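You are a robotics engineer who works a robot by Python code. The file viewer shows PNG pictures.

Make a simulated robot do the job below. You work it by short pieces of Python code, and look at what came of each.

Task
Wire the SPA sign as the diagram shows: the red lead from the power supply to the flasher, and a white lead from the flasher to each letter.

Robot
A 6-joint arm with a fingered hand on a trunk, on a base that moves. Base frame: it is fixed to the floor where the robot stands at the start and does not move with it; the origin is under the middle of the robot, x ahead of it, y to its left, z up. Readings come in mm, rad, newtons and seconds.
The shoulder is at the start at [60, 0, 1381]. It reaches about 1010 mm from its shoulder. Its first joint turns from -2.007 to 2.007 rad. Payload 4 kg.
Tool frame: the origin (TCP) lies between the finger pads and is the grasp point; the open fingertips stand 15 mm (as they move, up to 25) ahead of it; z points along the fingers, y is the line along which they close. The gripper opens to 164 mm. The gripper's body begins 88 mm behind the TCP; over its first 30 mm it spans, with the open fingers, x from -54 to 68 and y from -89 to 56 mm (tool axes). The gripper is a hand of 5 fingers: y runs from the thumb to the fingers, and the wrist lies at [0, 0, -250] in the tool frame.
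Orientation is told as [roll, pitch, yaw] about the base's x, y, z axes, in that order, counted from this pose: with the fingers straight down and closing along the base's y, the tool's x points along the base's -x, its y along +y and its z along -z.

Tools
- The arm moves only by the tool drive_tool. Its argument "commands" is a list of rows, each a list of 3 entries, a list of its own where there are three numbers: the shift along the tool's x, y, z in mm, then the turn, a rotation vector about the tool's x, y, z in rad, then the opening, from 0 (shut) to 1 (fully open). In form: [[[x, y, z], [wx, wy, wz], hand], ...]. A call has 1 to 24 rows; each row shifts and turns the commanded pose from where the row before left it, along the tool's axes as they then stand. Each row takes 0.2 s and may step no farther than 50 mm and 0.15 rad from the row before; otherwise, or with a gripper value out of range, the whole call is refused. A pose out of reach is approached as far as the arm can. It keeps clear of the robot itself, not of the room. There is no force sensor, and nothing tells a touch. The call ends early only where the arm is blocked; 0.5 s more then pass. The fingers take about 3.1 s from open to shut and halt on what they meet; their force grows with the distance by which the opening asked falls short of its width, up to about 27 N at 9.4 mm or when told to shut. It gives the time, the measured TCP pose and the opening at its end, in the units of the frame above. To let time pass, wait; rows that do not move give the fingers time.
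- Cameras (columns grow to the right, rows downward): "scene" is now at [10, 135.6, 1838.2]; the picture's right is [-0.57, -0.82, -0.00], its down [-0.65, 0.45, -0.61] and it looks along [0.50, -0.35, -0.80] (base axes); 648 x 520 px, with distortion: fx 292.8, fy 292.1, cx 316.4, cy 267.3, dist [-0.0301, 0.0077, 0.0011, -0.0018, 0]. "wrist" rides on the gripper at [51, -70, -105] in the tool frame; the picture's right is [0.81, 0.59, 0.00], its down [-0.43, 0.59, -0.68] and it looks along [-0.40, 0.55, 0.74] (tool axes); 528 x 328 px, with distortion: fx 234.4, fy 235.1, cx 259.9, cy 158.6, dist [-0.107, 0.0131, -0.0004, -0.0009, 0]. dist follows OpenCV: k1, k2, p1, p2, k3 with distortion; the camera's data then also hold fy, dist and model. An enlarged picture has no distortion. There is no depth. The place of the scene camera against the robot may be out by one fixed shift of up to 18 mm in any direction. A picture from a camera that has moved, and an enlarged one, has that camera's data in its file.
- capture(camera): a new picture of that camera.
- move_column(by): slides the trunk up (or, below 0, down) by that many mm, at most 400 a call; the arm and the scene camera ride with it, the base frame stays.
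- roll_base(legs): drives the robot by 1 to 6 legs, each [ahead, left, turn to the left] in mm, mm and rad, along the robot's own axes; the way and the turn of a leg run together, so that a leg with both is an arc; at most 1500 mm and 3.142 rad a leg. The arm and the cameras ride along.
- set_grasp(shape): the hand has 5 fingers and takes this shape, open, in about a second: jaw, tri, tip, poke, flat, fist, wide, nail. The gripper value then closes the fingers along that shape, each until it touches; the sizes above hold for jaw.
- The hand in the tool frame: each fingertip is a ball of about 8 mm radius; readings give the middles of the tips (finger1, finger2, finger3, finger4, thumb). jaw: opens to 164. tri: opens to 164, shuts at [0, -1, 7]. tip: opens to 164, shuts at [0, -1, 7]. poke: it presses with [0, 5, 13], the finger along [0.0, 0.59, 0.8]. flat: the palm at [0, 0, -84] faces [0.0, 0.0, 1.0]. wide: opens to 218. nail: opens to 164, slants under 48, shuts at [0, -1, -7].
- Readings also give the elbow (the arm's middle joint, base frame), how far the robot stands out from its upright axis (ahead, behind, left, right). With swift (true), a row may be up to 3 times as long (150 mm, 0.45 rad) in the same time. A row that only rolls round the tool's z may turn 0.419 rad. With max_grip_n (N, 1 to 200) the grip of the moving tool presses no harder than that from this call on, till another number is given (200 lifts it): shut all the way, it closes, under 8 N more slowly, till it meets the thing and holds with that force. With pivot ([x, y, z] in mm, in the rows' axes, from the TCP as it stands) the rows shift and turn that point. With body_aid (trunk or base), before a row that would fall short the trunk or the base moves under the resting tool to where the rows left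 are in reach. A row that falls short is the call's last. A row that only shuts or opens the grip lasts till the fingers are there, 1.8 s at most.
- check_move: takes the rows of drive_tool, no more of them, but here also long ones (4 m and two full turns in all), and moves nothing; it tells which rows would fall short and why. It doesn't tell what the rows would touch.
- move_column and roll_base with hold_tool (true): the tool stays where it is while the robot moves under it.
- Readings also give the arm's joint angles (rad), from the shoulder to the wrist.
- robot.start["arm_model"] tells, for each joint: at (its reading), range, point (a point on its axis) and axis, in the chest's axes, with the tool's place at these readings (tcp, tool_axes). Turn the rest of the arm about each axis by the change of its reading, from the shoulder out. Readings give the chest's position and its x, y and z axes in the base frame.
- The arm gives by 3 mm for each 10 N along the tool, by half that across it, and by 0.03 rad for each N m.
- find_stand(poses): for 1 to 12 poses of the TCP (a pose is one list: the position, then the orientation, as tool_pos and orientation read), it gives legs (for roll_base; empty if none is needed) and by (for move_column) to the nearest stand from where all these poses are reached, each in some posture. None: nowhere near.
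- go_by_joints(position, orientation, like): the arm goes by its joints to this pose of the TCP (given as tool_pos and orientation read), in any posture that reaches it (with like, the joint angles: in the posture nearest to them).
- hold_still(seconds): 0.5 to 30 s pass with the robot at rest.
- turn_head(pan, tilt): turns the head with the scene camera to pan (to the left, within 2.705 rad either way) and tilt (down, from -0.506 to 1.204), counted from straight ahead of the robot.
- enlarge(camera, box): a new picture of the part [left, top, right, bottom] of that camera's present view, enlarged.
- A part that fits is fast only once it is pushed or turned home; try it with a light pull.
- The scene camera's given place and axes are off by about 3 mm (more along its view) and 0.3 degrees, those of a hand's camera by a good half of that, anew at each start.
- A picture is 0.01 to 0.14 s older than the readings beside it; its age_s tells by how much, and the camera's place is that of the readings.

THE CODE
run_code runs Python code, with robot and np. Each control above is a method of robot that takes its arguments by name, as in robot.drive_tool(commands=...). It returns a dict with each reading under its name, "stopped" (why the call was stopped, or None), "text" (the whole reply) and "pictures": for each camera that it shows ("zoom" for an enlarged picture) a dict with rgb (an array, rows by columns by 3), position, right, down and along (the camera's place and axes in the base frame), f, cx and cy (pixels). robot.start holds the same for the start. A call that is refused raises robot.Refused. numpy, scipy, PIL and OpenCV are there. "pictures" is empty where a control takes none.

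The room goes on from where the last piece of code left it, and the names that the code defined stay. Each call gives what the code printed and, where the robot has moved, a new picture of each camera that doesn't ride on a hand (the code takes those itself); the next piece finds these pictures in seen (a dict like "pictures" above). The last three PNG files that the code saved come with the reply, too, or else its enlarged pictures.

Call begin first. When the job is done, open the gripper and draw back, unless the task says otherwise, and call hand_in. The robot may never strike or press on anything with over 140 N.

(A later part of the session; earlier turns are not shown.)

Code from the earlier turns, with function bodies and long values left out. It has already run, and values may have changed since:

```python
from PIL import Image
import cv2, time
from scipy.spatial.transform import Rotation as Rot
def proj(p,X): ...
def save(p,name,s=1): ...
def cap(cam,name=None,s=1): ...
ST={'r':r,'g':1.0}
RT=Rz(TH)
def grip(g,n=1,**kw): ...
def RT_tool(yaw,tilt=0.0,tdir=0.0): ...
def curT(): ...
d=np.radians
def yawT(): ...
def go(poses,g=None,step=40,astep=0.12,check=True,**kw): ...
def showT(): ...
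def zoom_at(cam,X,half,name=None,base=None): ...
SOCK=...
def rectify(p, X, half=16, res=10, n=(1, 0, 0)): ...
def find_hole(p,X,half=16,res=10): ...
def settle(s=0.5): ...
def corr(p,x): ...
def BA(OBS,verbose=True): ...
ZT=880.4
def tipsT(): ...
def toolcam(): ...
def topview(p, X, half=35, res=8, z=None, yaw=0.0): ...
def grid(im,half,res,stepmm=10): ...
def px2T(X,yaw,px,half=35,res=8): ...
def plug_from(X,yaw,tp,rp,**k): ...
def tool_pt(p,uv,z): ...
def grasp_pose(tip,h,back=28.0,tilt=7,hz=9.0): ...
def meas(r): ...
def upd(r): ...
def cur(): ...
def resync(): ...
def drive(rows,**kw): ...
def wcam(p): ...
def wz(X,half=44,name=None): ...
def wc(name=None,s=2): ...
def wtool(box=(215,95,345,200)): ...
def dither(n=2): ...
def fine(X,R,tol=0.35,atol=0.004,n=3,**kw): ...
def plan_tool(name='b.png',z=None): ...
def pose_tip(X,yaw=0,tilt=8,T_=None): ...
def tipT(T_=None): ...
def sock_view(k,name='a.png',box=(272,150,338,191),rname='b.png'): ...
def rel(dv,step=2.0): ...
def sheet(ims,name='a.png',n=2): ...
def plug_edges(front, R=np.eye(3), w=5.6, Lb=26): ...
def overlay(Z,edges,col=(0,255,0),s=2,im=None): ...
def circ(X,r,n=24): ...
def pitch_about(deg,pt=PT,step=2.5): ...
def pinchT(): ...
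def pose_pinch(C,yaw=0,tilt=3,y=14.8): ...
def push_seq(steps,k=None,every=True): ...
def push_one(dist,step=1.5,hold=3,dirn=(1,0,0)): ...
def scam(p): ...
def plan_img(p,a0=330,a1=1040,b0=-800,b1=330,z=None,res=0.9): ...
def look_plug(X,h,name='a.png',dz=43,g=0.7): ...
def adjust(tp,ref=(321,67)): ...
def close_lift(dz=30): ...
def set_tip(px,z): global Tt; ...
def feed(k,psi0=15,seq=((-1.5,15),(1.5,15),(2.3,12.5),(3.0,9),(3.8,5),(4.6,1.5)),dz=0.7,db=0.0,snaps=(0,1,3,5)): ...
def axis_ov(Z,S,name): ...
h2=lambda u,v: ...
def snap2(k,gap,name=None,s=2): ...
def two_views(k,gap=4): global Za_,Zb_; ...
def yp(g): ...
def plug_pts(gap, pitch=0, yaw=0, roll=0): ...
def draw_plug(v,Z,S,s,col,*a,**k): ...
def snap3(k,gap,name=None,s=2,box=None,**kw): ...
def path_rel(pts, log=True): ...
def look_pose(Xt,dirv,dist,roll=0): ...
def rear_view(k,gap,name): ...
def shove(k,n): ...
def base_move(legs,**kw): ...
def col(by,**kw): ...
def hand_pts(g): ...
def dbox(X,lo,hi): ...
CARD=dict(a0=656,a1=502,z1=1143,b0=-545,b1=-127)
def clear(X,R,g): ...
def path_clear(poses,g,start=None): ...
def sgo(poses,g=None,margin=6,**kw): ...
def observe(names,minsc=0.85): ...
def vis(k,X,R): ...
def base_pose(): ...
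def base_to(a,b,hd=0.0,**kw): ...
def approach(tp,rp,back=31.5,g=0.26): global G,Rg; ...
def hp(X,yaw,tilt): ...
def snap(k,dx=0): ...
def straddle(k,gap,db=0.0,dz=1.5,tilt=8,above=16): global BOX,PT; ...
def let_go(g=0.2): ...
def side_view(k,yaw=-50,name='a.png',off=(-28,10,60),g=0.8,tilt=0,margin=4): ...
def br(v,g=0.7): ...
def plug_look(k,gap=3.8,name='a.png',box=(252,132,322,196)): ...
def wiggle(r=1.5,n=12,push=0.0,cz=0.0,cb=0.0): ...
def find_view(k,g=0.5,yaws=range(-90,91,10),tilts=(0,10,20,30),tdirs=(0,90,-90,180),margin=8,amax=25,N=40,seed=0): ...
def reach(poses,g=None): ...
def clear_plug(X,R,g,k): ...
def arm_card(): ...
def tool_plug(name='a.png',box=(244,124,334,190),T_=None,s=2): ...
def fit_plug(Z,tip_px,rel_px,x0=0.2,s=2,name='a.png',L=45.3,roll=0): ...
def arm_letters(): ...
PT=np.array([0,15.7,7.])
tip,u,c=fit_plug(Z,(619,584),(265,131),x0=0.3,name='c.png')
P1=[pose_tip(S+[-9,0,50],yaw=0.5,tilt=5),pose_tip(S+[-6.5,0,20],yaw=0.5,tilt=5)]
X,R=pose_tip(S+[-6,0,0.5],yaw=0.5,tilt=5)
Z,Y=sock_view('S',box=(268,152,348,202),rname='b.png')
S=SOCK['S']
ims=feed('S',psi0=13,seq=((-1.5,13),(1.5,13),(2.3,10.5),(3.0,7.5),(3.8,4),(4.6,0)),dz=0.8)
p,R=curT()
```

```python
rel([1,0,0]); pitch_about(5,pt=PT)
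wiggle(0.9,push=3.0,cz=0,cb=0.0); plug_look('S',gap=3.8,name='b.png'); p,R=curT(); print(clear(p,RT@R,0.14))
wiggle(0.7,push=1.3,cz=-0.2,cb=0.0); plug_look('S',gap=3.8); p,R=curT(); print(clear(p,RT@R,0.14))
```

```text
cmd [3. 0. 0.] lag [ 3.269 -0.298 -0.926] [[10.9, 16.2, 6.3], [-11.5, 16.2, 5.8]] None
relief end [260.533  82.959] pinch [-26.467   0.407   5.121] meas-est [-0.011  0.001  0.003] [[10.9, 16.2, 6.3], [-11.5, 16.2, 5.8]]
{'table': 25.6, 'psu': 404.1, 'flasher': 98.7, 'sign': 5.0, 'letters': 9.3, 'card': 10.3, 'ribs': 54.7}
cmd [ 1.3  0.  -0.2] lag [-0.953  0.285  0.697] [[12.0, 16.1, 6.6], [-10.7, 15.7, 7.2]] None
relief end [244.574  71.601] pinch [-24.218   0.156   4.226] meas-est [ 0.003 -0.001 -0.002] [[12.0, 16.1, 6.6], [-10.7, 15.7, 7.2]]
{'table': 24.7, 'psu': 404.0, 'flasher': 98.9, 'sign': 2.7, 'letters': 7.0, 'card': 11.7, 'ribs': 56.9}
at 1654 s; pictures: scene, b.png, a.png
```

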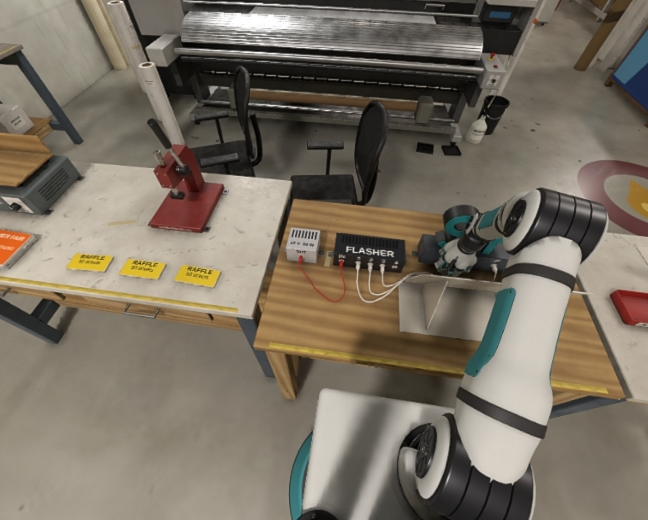

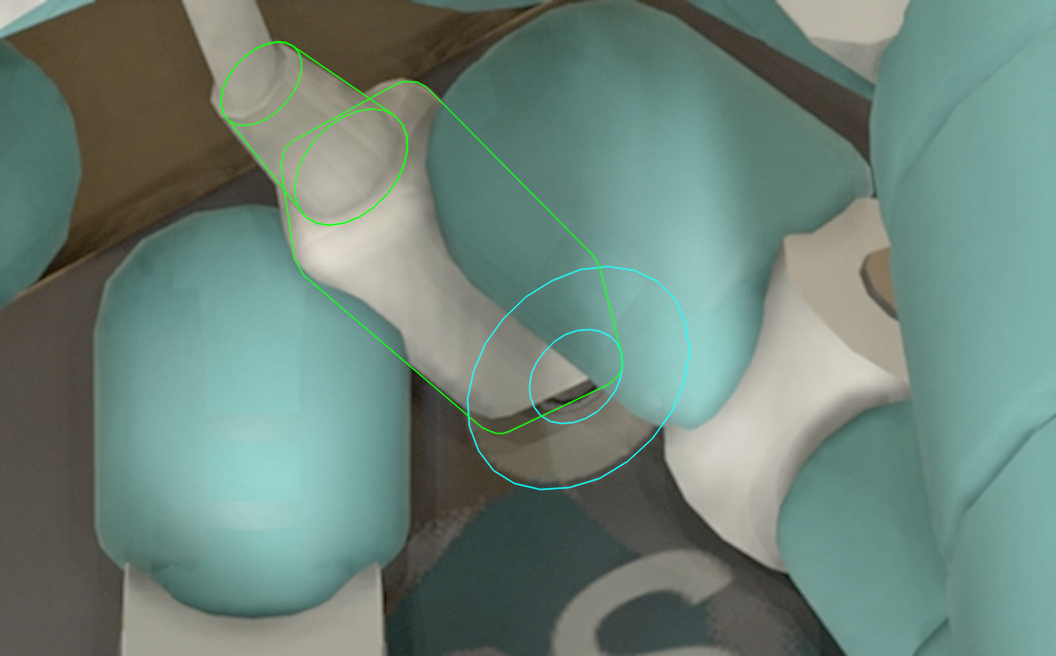

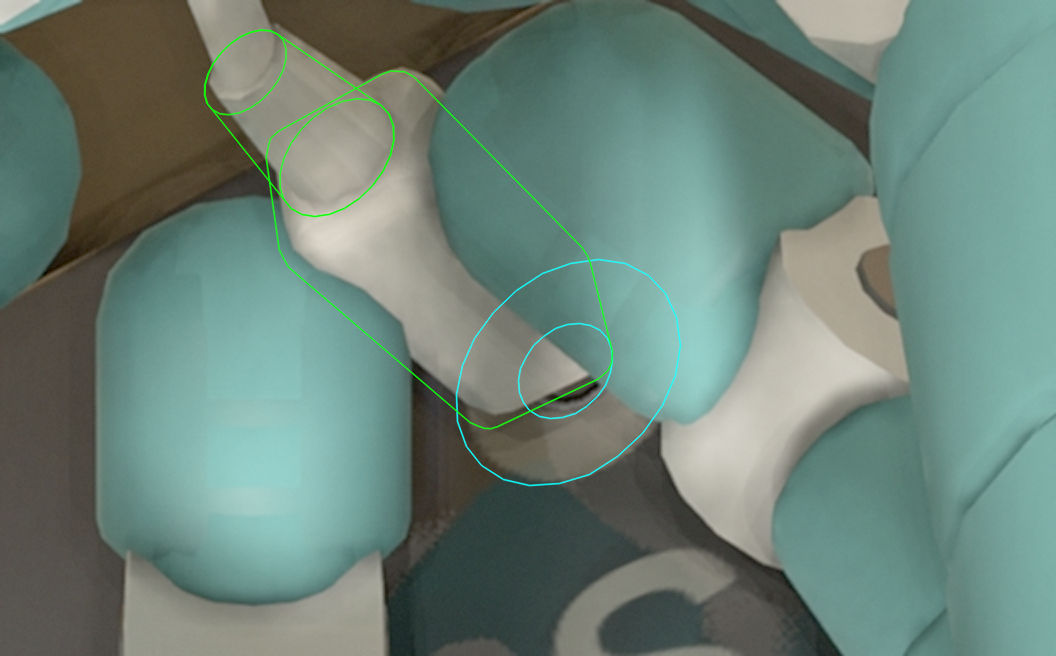

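```python
wiggle(0.6,push=1.0,cz=0.3,cb=0.0)
path_rel([[-1,0,0],[-1.5,0,0]]); grip(0.2,3); settle(); resync(); plug_look('S',gap=3.8,name='b.png')
ims=straddle('S',3.8,tilt=4,above=0,dz=0.3)
sheet([br(i) for i in ims]); plug_look('S',name='c.png')
```

```text
cmd [1.  0.  0.3] lag [ 0.718 -0.109  0.002] [[10.7, 16.6, 7.8], [-10.7, 15.7, 7.2]] None
cmd [-1.5  0.   0. ] lag [-0.978 -0.225  0.1  ] [[10.7, 15.4, 5.9], [-12.1, 15.9, 7.1]] None
relief end [273.078  96.874] pinch [-27.142   0.072   4.291] meas-est [-0.002 -0.    -0.   ] [[13.5, 22.0, 6.9], [-12.4, 19.7, 6.5]]
pinch-sock [-38.845  -0.459   0.101] inn [-1.283 -1.089 -0.471] [[15.1, 18.9, 6.2], [-14.0, 20.2, 6.9]]
pinch-sock [-39.218  -0.682   0.005] inn [-1.296 -0.722 -0.33 ] [[9.7, 10.1, 3.7], [-9.2, 9.7, 3.6]]
pinch-sock [-38.347  -0.376  -0.227] inn [-0.935  0.342 -0.077] [[10.6, 11.2, 5.6], [-8.5, 10.3, 5.8]]
relief end [357.818 204.899] pinch [-38.347  -0.376  -0.227] meas-est [-0.804  0.294 -0.066] [[10.6, 11.2, 5.6], [-8.5, 10.3, 5.8]]
at 1672 s; pictures: scene, b.png, a.png, c.png
```

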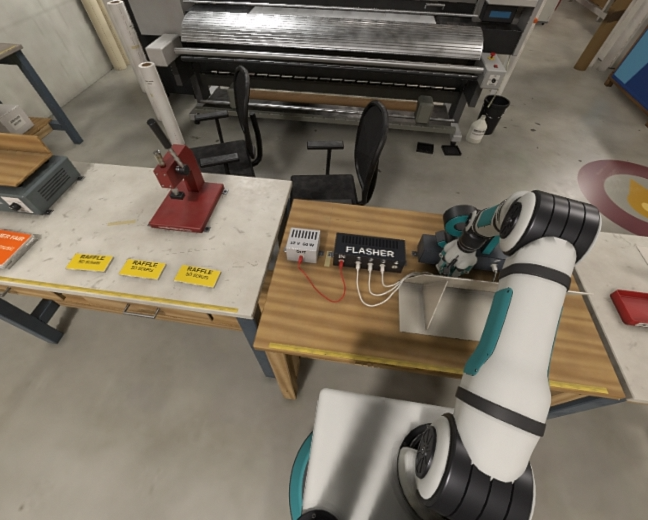

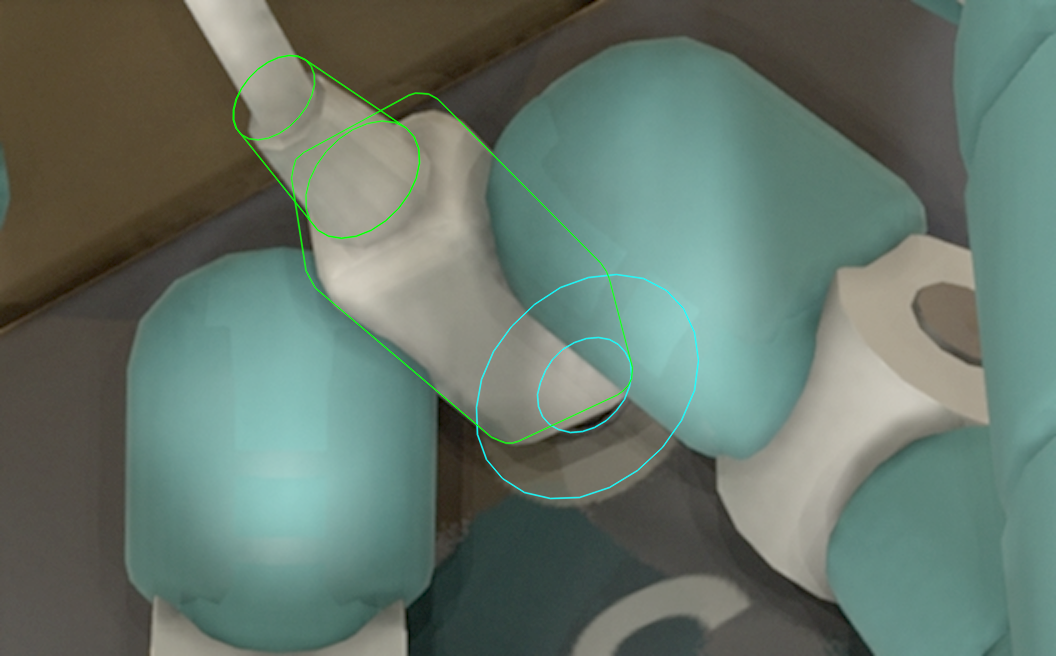

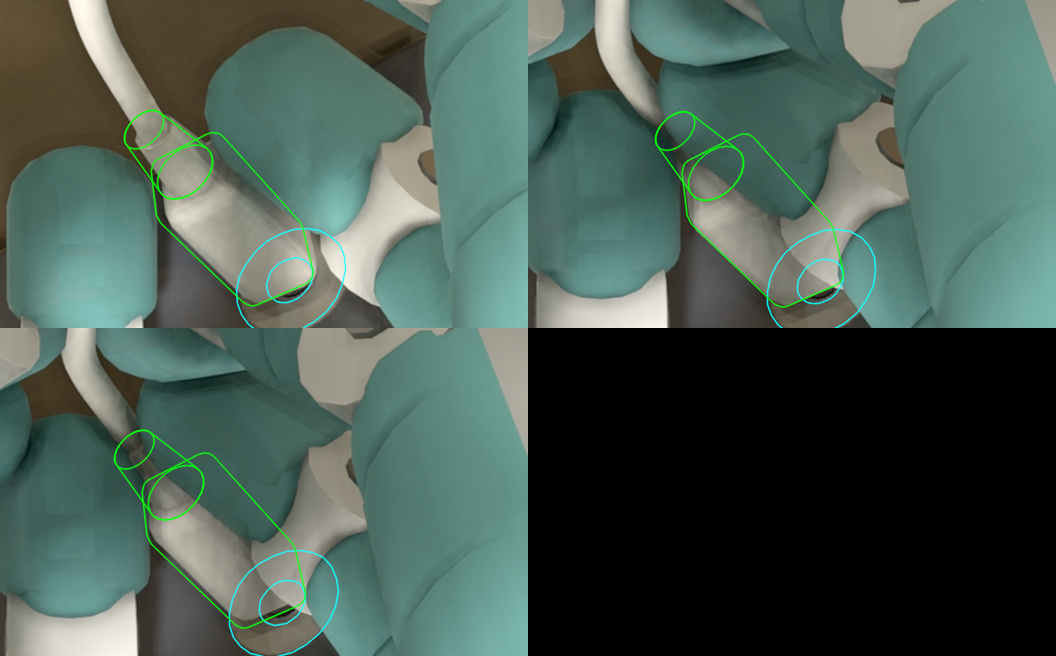

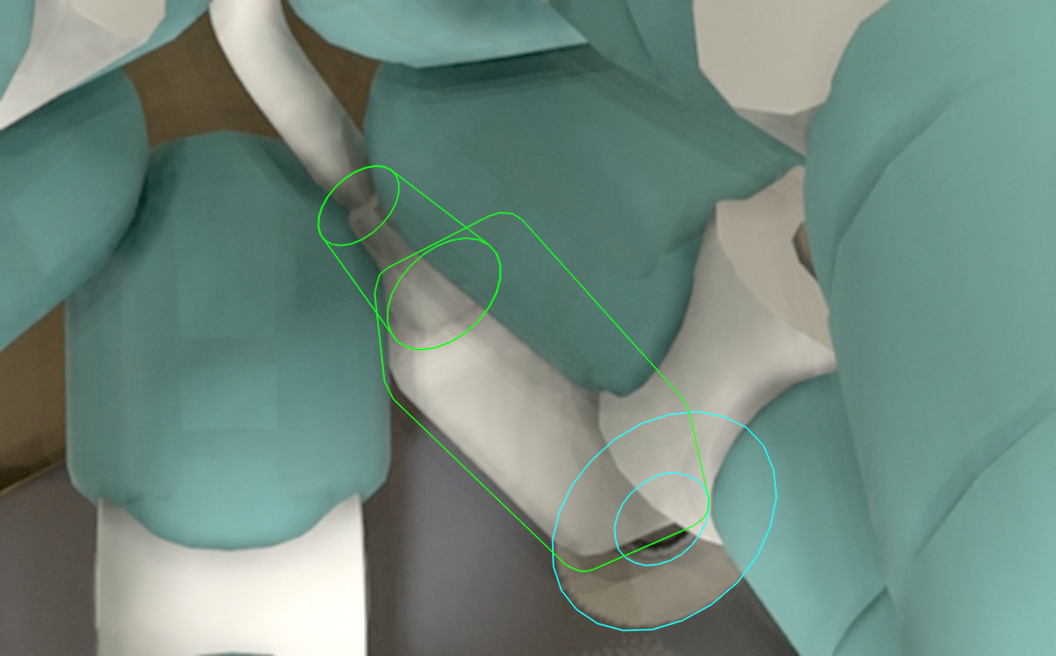

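```python
path_rel([[0.6,-0.3,0.8],[1.2,-0.6,1.6],[1.8,-0.9,2.3],[1.8,-0.9,2.3]]); settle(); plug_look('S',name='b.png')
path_rel([[i,0,0.12*i] for i in range(1,7)]+[[6,0,0.72]]*2); resync(); plug_look('S',gap=0,name='c.png')
```

```text
cmd [ 1.8 -0.9  2.3] lag [-0.068 -0.423 -0.434] [[10.6, 11.2, 5.6], [-10.1, 10.0, 5.7]] None
relief end [350.315 155.92 ] pinch [-36.54   -1.222   2.137] meas-est [0.059 0.371 0.468] [[10.6, 11.2, 5.6], [-10.1, 10.0, 5.7]]
cmd [6.   0.   0.72] lag [ 0.222 -0.054  1.152] [[9.5, 8.7, 6.6], [-11.1, 8.4, 5.7]] None
relief end [332.323 143.186] pinch [-30.783  -1.122   1.666] meas-est [-0.001  0.    -0.004] [[9.5, 8.7, 6.6], [-11.1, 8.4, 5.7]]
at 1676 s; pictures: scene, b.png, c.png
```

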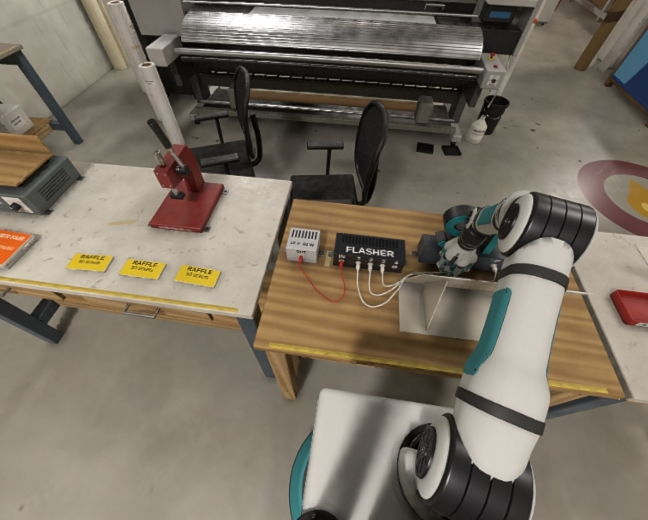

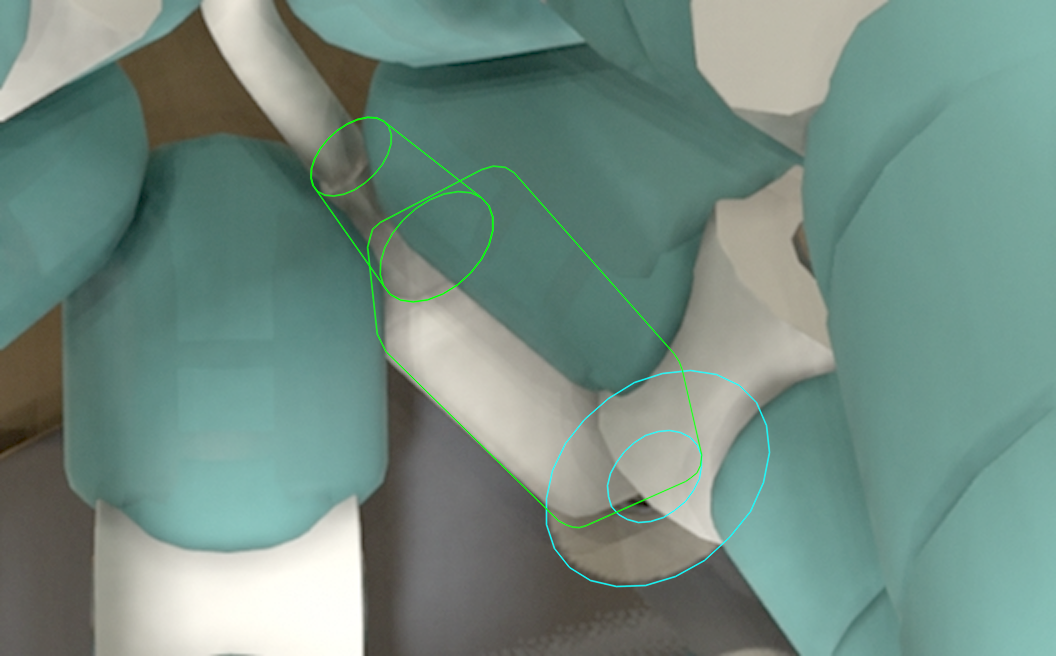

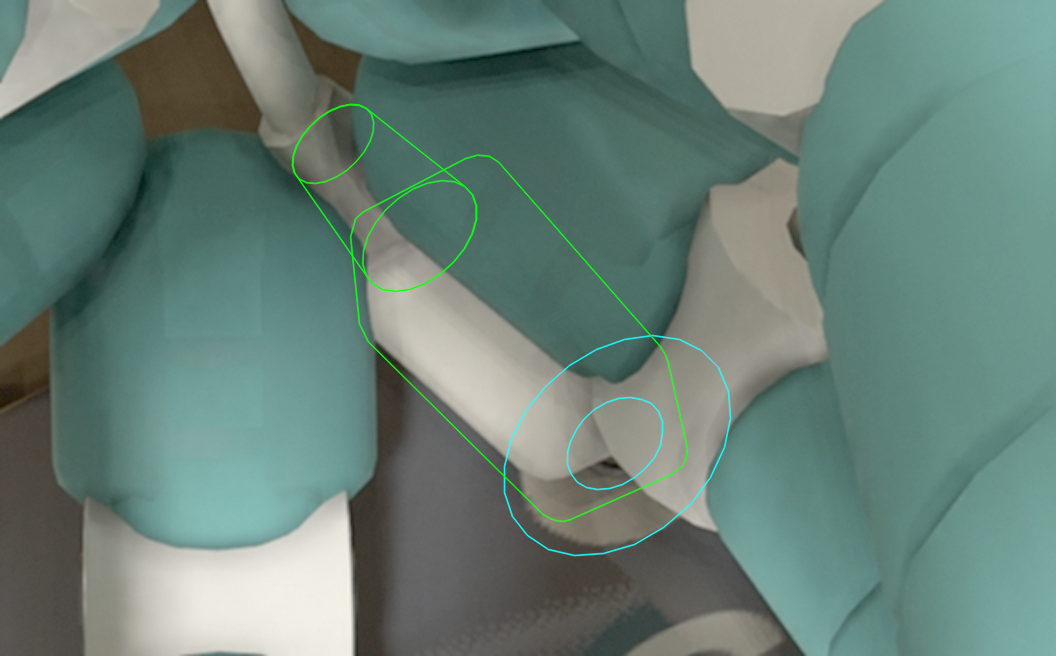

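```python
wiggle(1.5,push=1.0,cz=0.2,cb=0.9); plug_look('S',gap=0)
```

```text
cmd [1.  0.9 0.2] lag [-0.131  1.312 -0.996] [[9.5, 8.7, 6.6], [-11.1, 8.4, 5.7]] None
relief end [327.025 116.359] pinch [-29.664  -1.58    2.832] meas-est [ 0.    -0.005  0.004] [[9.5, 8.7, 6.6], [-11.1, 8.4, 5.7]]
at 1679 s; pictures: scene, a.png
```

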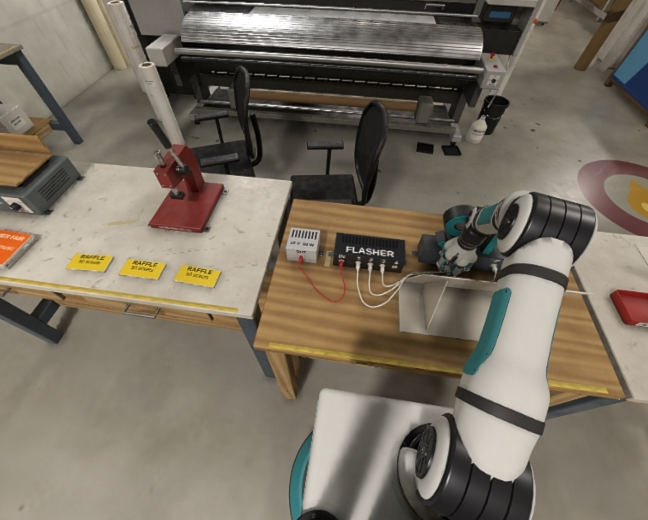

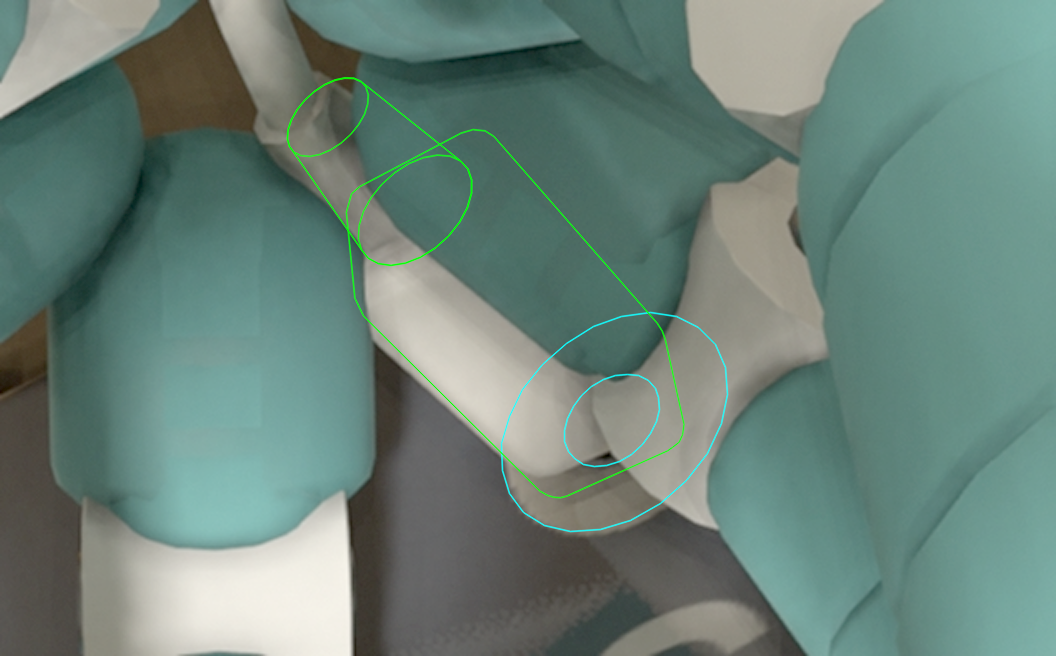

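```python
p,R=curT(); print(p, clear(p,RT@R,0.09), clear(p+[3,0,0],RT@R,0.09), ST['r']['fingertips'])
wiggle(1.2,push=2.0,cz=-0.8,cb=0.4); plug_look('S',gap=0); print(ST['r']['fingertips'])
```

```text
[ 707.359 -295.226  924.296] {'table': 27.4, 'psu': 406.1, 'flasher': 104.9, 'sign': 5.1, 'letters': 0.9, 'card': 24.0, 'ribs': 65.7} {'table': 27.4, 'psu': 405.6, 'flasher': 104.9, 'sign': 2.6, 'letters': -2.1, 'card': 26.6, 'ribs': 68.6} [[14.6, -4.9, 6.0], [9.5, 8.7, 6.6], [-11.1, 8.4, 5.7], [-14.2, -4.5, 6.6], [0.7, -15.9, 6.9]]
cmd [ 2.   0.4 -0.8] lag [ 1.326 -1.153  0.996] [[10.6, 9.4, 4.7], [-9.5, 8.8, 5.1]] None
relief end [301.672 140.826] pinch [-28.985  -0.032   1.039] meas-est [-0.005  0.004 -0.004] [[10.6, 9.4, 4.7], [-9.5, 8.8, 5.1]]
[[14.6, -5.5, 7.2], [10.6, 9.4, 4.7], [-9.5, 8.8, 5.1], [-14.2, -4.5, 6.6], [0.7, -15.9, 6.9]]
at 1683 s; pictures: scene, a.png
```

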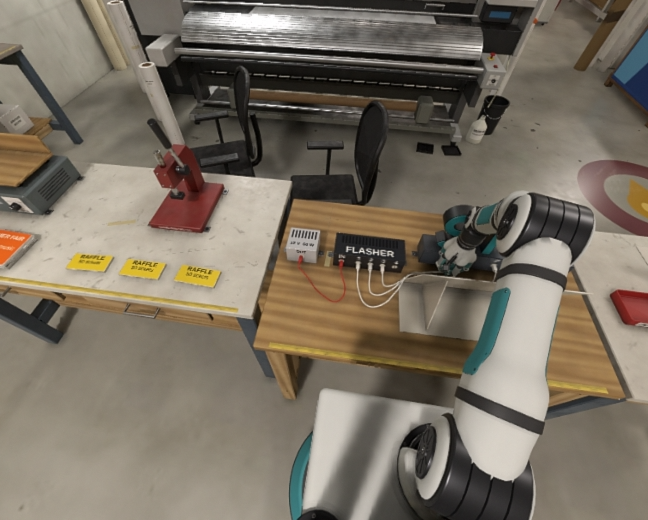

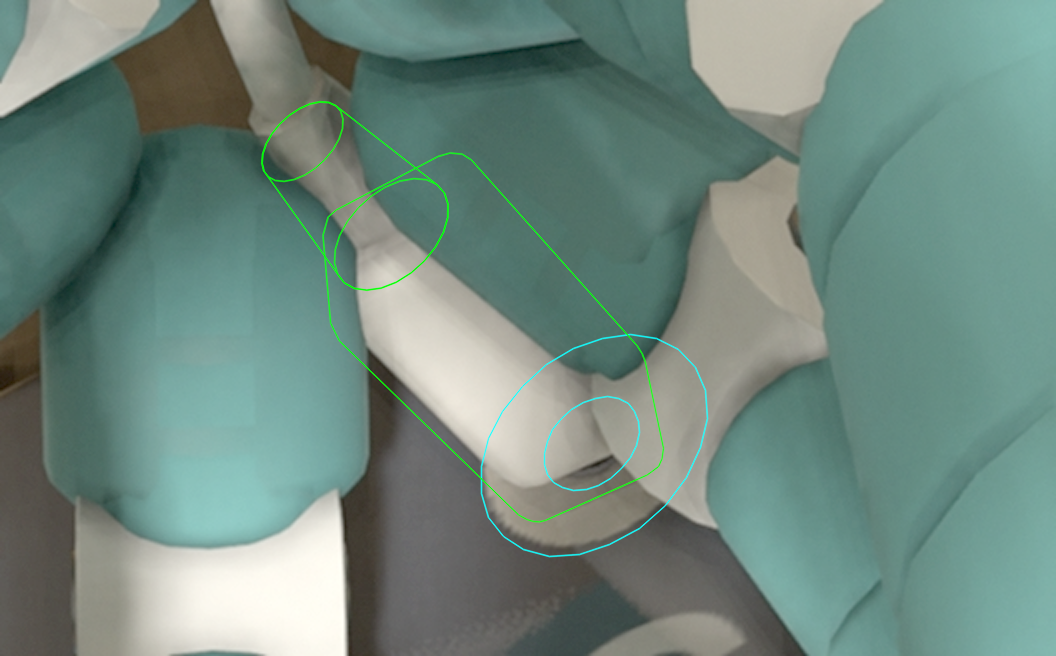

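```python
PTs=np.array([0,9.0,7.]); p,R=curT(); C=p+R@PTs; R1=R@Rot.from_rotvec([-d(5),0,0]).as_matrix(); X1=C-R1@PTs
print(clear(X1,RT@R1,0.09),clear(X1+[4,0,0],RT@R1,0.09))
path_rel([[-1,0,0],[-1.5,0,0]],log=False)
pitch_about(5,pt=PTs); plug_look('S',gap=3.5,name='b.png')
path_rel([[1,0,0],[2,0,0],[3,0,0],[3,0,0]]); resync()
wiggle(1.3,push=1.0,cz=0.3,cb=-0.3); plug_look('S',gap=0); print(ST['r']['fingertips']); p,R=curT(); print(clear(p,RT@R,0.09))
```

```text
{'table': 23.5, 'psu': 404.3, 'flasher': 102.6, 'sign': 7.6, 'letters': 8.8, 'card': 11.1, 'ribs': 56.8} {'table': 23.5, 'psu': 403.6, 'flasher': 102.5, 'sign': 4.0, 'letters': 4.8, 'card': 14.5, 'ribs': 60.6}
relief end [280.998 109.788] pinch [-29.571  -0.566   1.7  ] meas-est [ 0.423 -0.269  0.099] [[11.1, 9.7, 6.3], [-10.2, 9.0, 6.0]]
cmd [3. 0. 0.] lag [ 1.736 -1.139  0.101] [[10.7, 9.7, 5.7], [-9.4, 8.3, 5.0]] None
cmd [ 1.  -0.3  0.3] lag [-0.848  0.575  0.2  ] [[10.7, 9.7, 5.7], [-9.4, 8.3, 5.0]] None
relief end [280.798 115.368] pinch [-26.46   -0.269   1.692] meas-est [ 0.003 -0.002 -0.001] [[10.7, 9.7, 5.7], [-9.4, 8.3, 5.0]]
[[14.6, -5.5, 7.2], [10.7, 9.7, 5.7], [-9.4, 8.3, 5.0], [-14.2, -4.5, 6.6], [0.7, -15.9, 6.9]]
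{'table': 23.8, 'psu': 404.2, 'flasher': 102.8, 'sign': 5.5, 'letters': 6.2, 'card': 13.2, 'ribs': 59.1}
at 1690 s; pictures: scene, b.png, a.png
```

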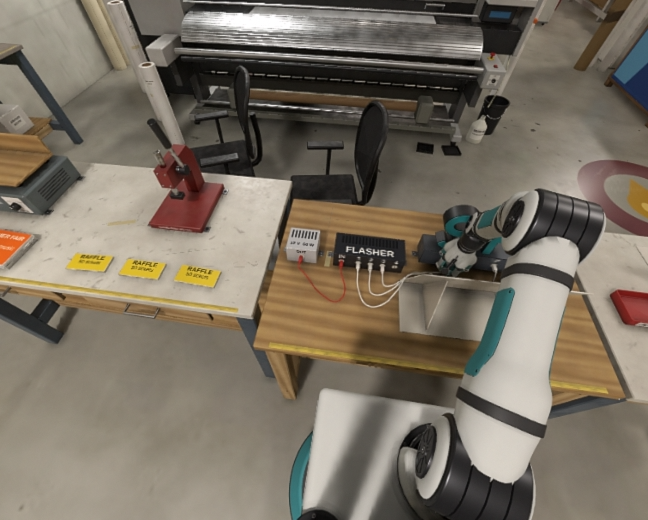

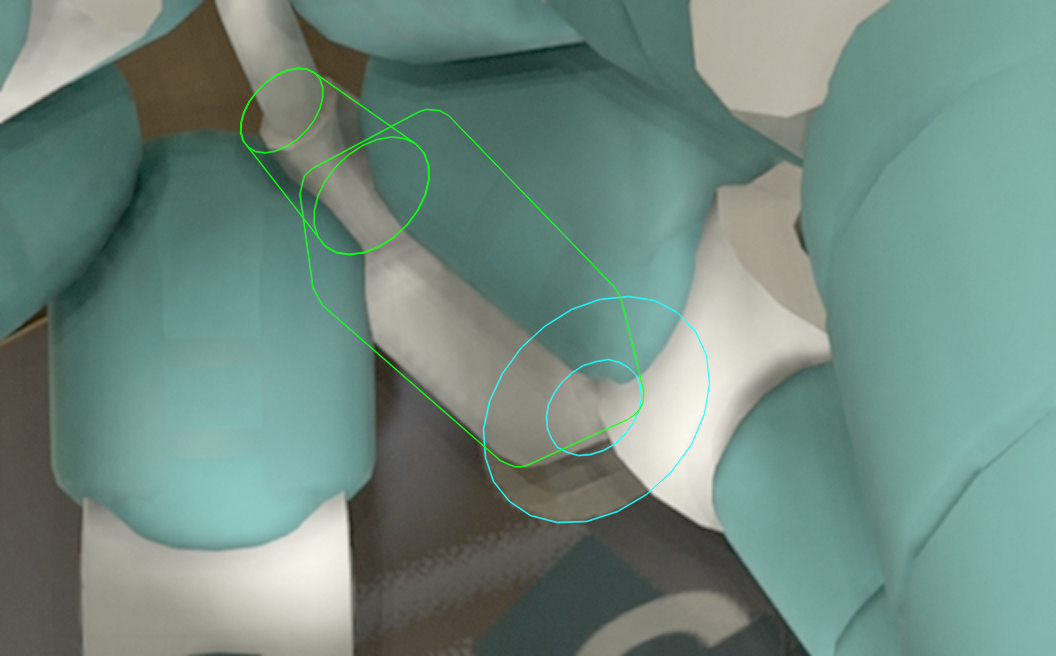

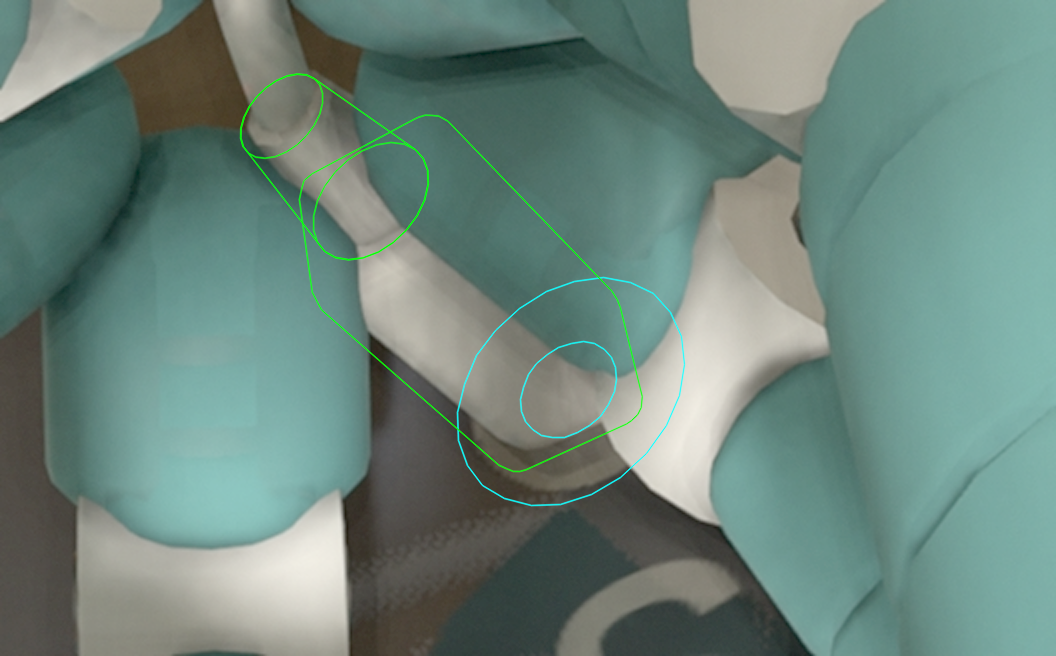

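```python
wiggle(0.7,push=0.8,cz=0,cb=0); plug_look('S',gap=0,name='b.png')
path_rel([[-1,0,0],[-3,0,0],[-5,0,0],[-6,0,0]]); settle(); resync(); p,R=curT(); print(clear(p,RT@R,0.09),clear(p,RT@R,0.18))
grip(0.18,3); settle(); resync()
p,R=curT(); print(clear(p,RT@R,0.18), pinchT()-S)
rel([-1,0,8],step=4); rel([-3,0,14],step=6); rel([-12,0,40],step=8); p,R=curT(); print(clear(p,RT@R,0.2))
R1=RT_tool(d(-90),d(20),0); b=S[1]
sgo([([675,b-2,1060],RT_tool(0,d(7),0)),([672,b-5,1070],RT_tool(d(-45),d(12),0)),([680,b-5,1060],R1)],g=0.2,step=25)
sgo([([683,b-5,998],R1)],g=0.5,step=20); grip(0.5,2); settle(); showT(); arm_card()
Z=wz(S+[-15,0,0],50); save(Z,'c.png',2)
v=overlay(Z,circ(S,9)+circ(S,3.8),(0,255,255),s=2); draw_plug(v,Z,S,2,(0,255,0),0); Image.fromarray(br(v,0.7)).save('a.png')
```

```text
cmd [0.8 0.  0. ] lag [ 0.502  0.746 -0.099] [[10.7, 9.7, 5.7], [-9.4, 8.3, 5.0]] None
relief end [288.014 105.966] pinch [-26.16   -1.012   1.791] meas-est [-0.002 -0.003  0.   ] [[10.7, 9.7, 5.7], [-9.4, 8.3, 5.0]]
cmd [-6.  0.  0.] lag [-3.381 -0.359 -0.6  ] [[11.1, 10.2, 6.4], [-8.5, 10.5, 5.6]] None
{'table': 24.4, 'psu': 404.9, 'flasher': 103.2, 'sign': 8.2, 'letters': 9.2, 'card': 10.6, 'ribs': 56.3} {'table': 23.2, 'psu': 404.9, 'flasher': 96.9, 'sign': 1.2, 'letters': 5.4, 'card': 10.6, 'ribs': 56.3}
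{'table': 23.2, 'psu': 405.3, 'flasher': 97.1, 'sign': 2.1, 'letters': 6.3, 'card': 9.8, 'ribs': 55.6} [-29.813  -0.966   2.358]
{'table': 84.8, 'psu': 414.3, 'flasher': 114.8, 'sign': 41.1, 'letters': 20.6, 'card': 28.3, 'ribs': 41.6}
T [ 682.621 -298.256  998.975] z [ 0.342  0.    -0.94 ] yaw -90.1 w 81.5 q [0.321, 0.717, 0.0, 1.759, 0.333, 0.349, 0.949] t 1708.6
forearm axis to card top 129.0 elbow [ 331. -208. 1527.]
at 1709 s; pictures: scene, b.png, c.png, a.png
```

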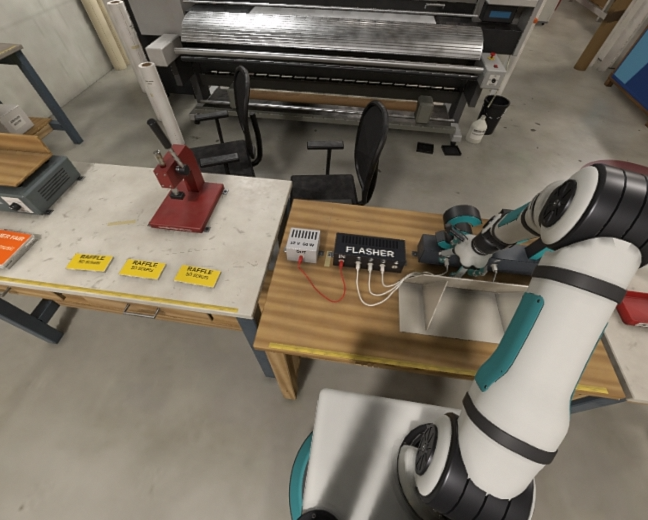

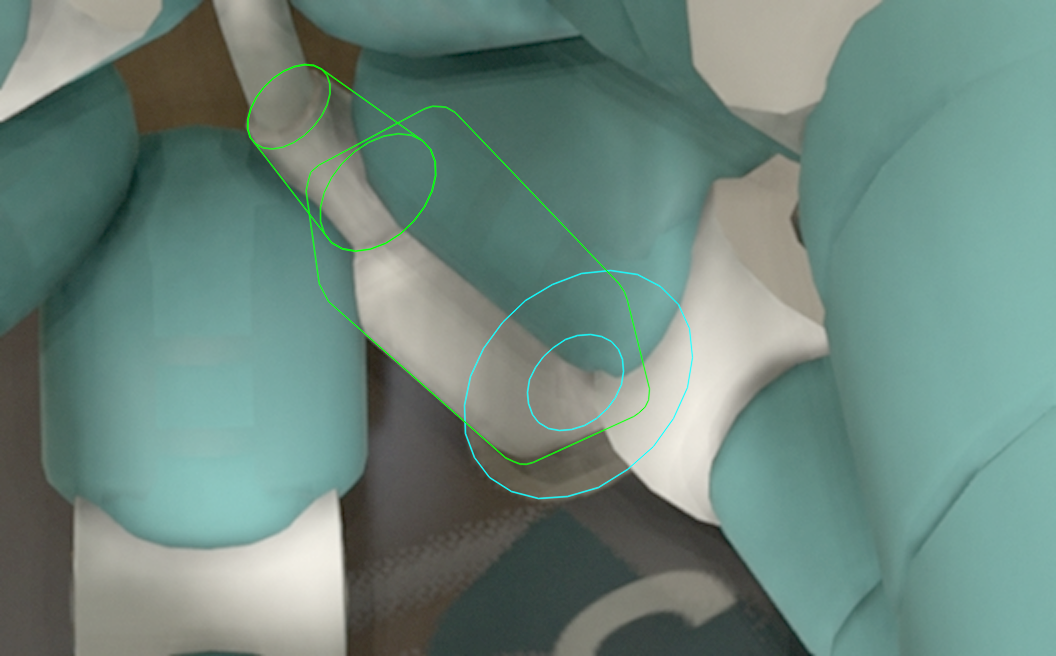

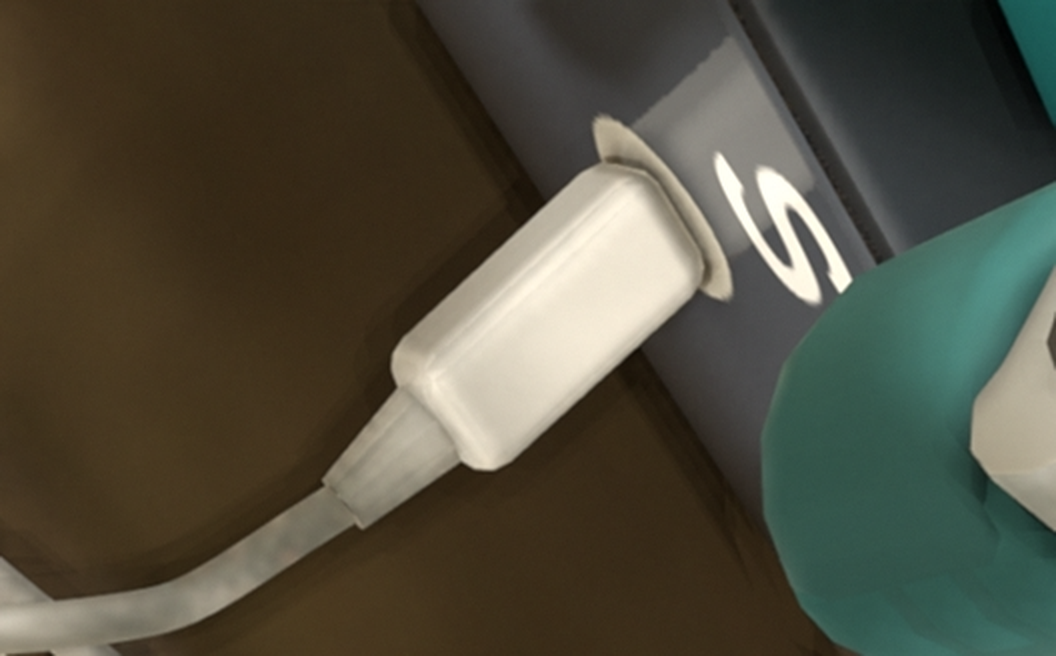

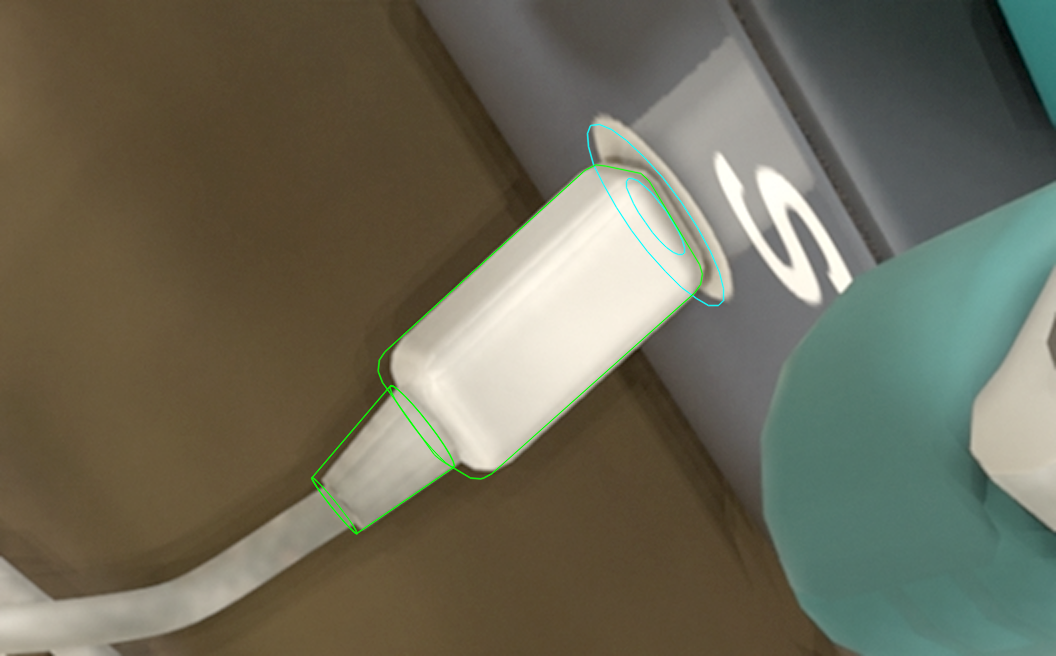

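```python
sgo([([678,b-5,1070],R1)],g=0.3,step=20)
sgo([([680,-320,1200],RT_tool(d(-80),d(10),0))],g=0.3)
def card_img(Z,res=1.6):
    c=CARD; u=np.array([c['a1']-c['a0'],c['z1']-ZT]); Lc=np.linalg.norm(u); u/=Lc
    ss,bb=np.meshgrid(np.arange(Lc+10,-10,-1/res),np.arange(c['b0']-10,c['b1']+10,1/res),indexing='ij')
    pts=np.stack([c['a0']+ss.ravel()*u[0],bb.ravel(),ZT+ss.ravel()*u[1]],1)@RT.T
    uv=proj(Z,pts).reshape(ss.shape+(2,)).astype(np.float32)
    return cv2.remap(Z['rgb'],uv[...,0],uv[...,1],cv2.INTER_CUBIC)
ims=[]
for X,R_ in [([690,-330,1210],RT_tool(d(-90),d(3),0)),([690,-400,1210],RT_tool(d(-60),d(5),0))]:
    try:
        sgo([(X,R_)],g=1.0); grip(1.0,2); settle(); Z=wcam(cap('wrist')); ims.append(card_img(Z))
    except RuntimeError as e: print(e)
Image.fromarray(np.hstack(ims)).save('a.png'); save(Z,'b.png',2); showT()
```

```text
T [ 689.472 -400.877 1212.011] z [ 0.088  0.001 -0.996] yaw -60.1 w 164.0 q [0.435, 0.66, 0.0, 1.21, 0.042, 1.192, 0.592] t 1716.3
at 1716 s; pictures: scene, a.png, b.png
```

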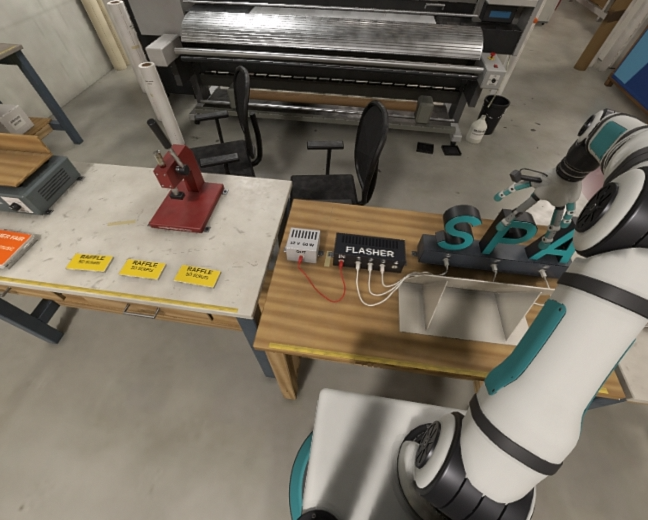

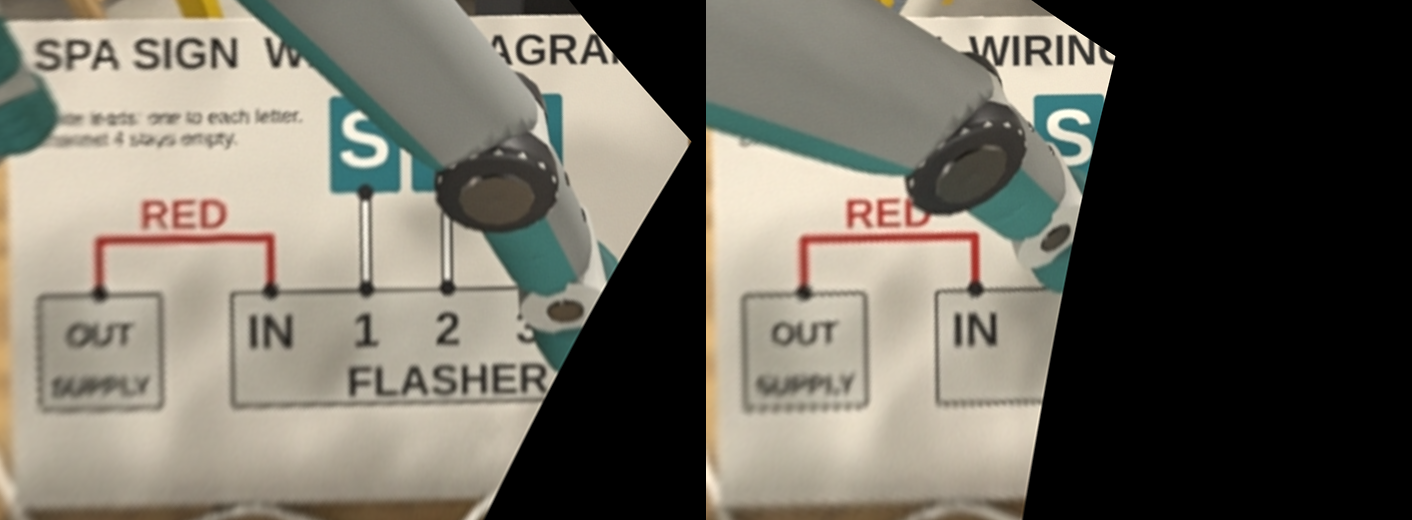

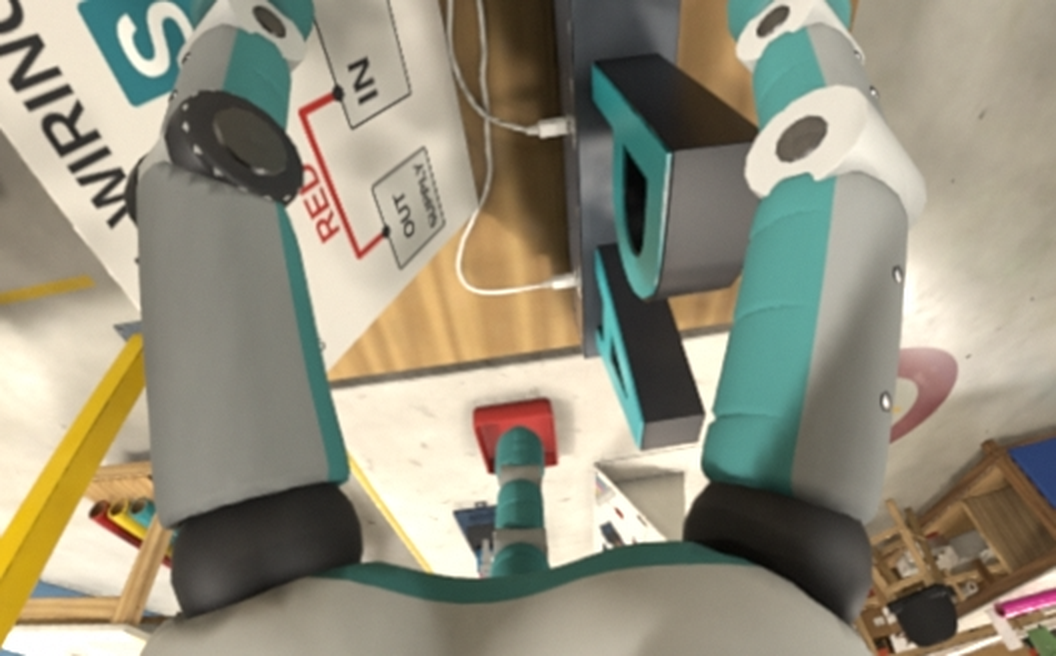

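```python
def tile(k,half=45):
    Z=wz(SOCK[k]+[-14,0,0],half); v=br(Z['rgb'],0.8).copy(); cv2.putText(v,k,(8,30),0,1.0,(0,255,255),2); return v
tiles={}
tiles['P']=tile('P'); 
sgo([([690,-540,1210],RT_tool(d(-60),d(8),0))],g=1.0); settle(); tiles['A']=tile('A')
sgo([([690,-230,1210],RT_tool(d(-60),d(5),0))],g=1.0); settle(); tiles['S']=tile('S'); Z=wcam(cap('wrist')); Image.fromarray(card_img(Z)).save('c.png')
sgo([([680,-40,1200],RT_tool(d(-50),d(5),0))],g=0.5)
for k in ('3','2','1','IN','OUT'):
    S_=SOCK[k]; sgo([(S_+np.array([-15,20,95]),RT_tool(d(-50),0,0))],g=0.5,margin=8); grip(0.5,2); settle(); tiles[k]=tile(k,50)
Image.fromarray(np.vstack([np.hstack([tiles['OUT'],tiles['IN']]),np.hstack([tiles['1'],tiles['S']])])).save('a.png')
Image.fromarray(np.vstack([np.hstack([tiles['2'],tiles['P']]),np.hstack([tiles['3'],tiles['A']])])).save('b.png')
```

```text
at 1735 s; pictures: scene, c.png, a.png, b.png
```

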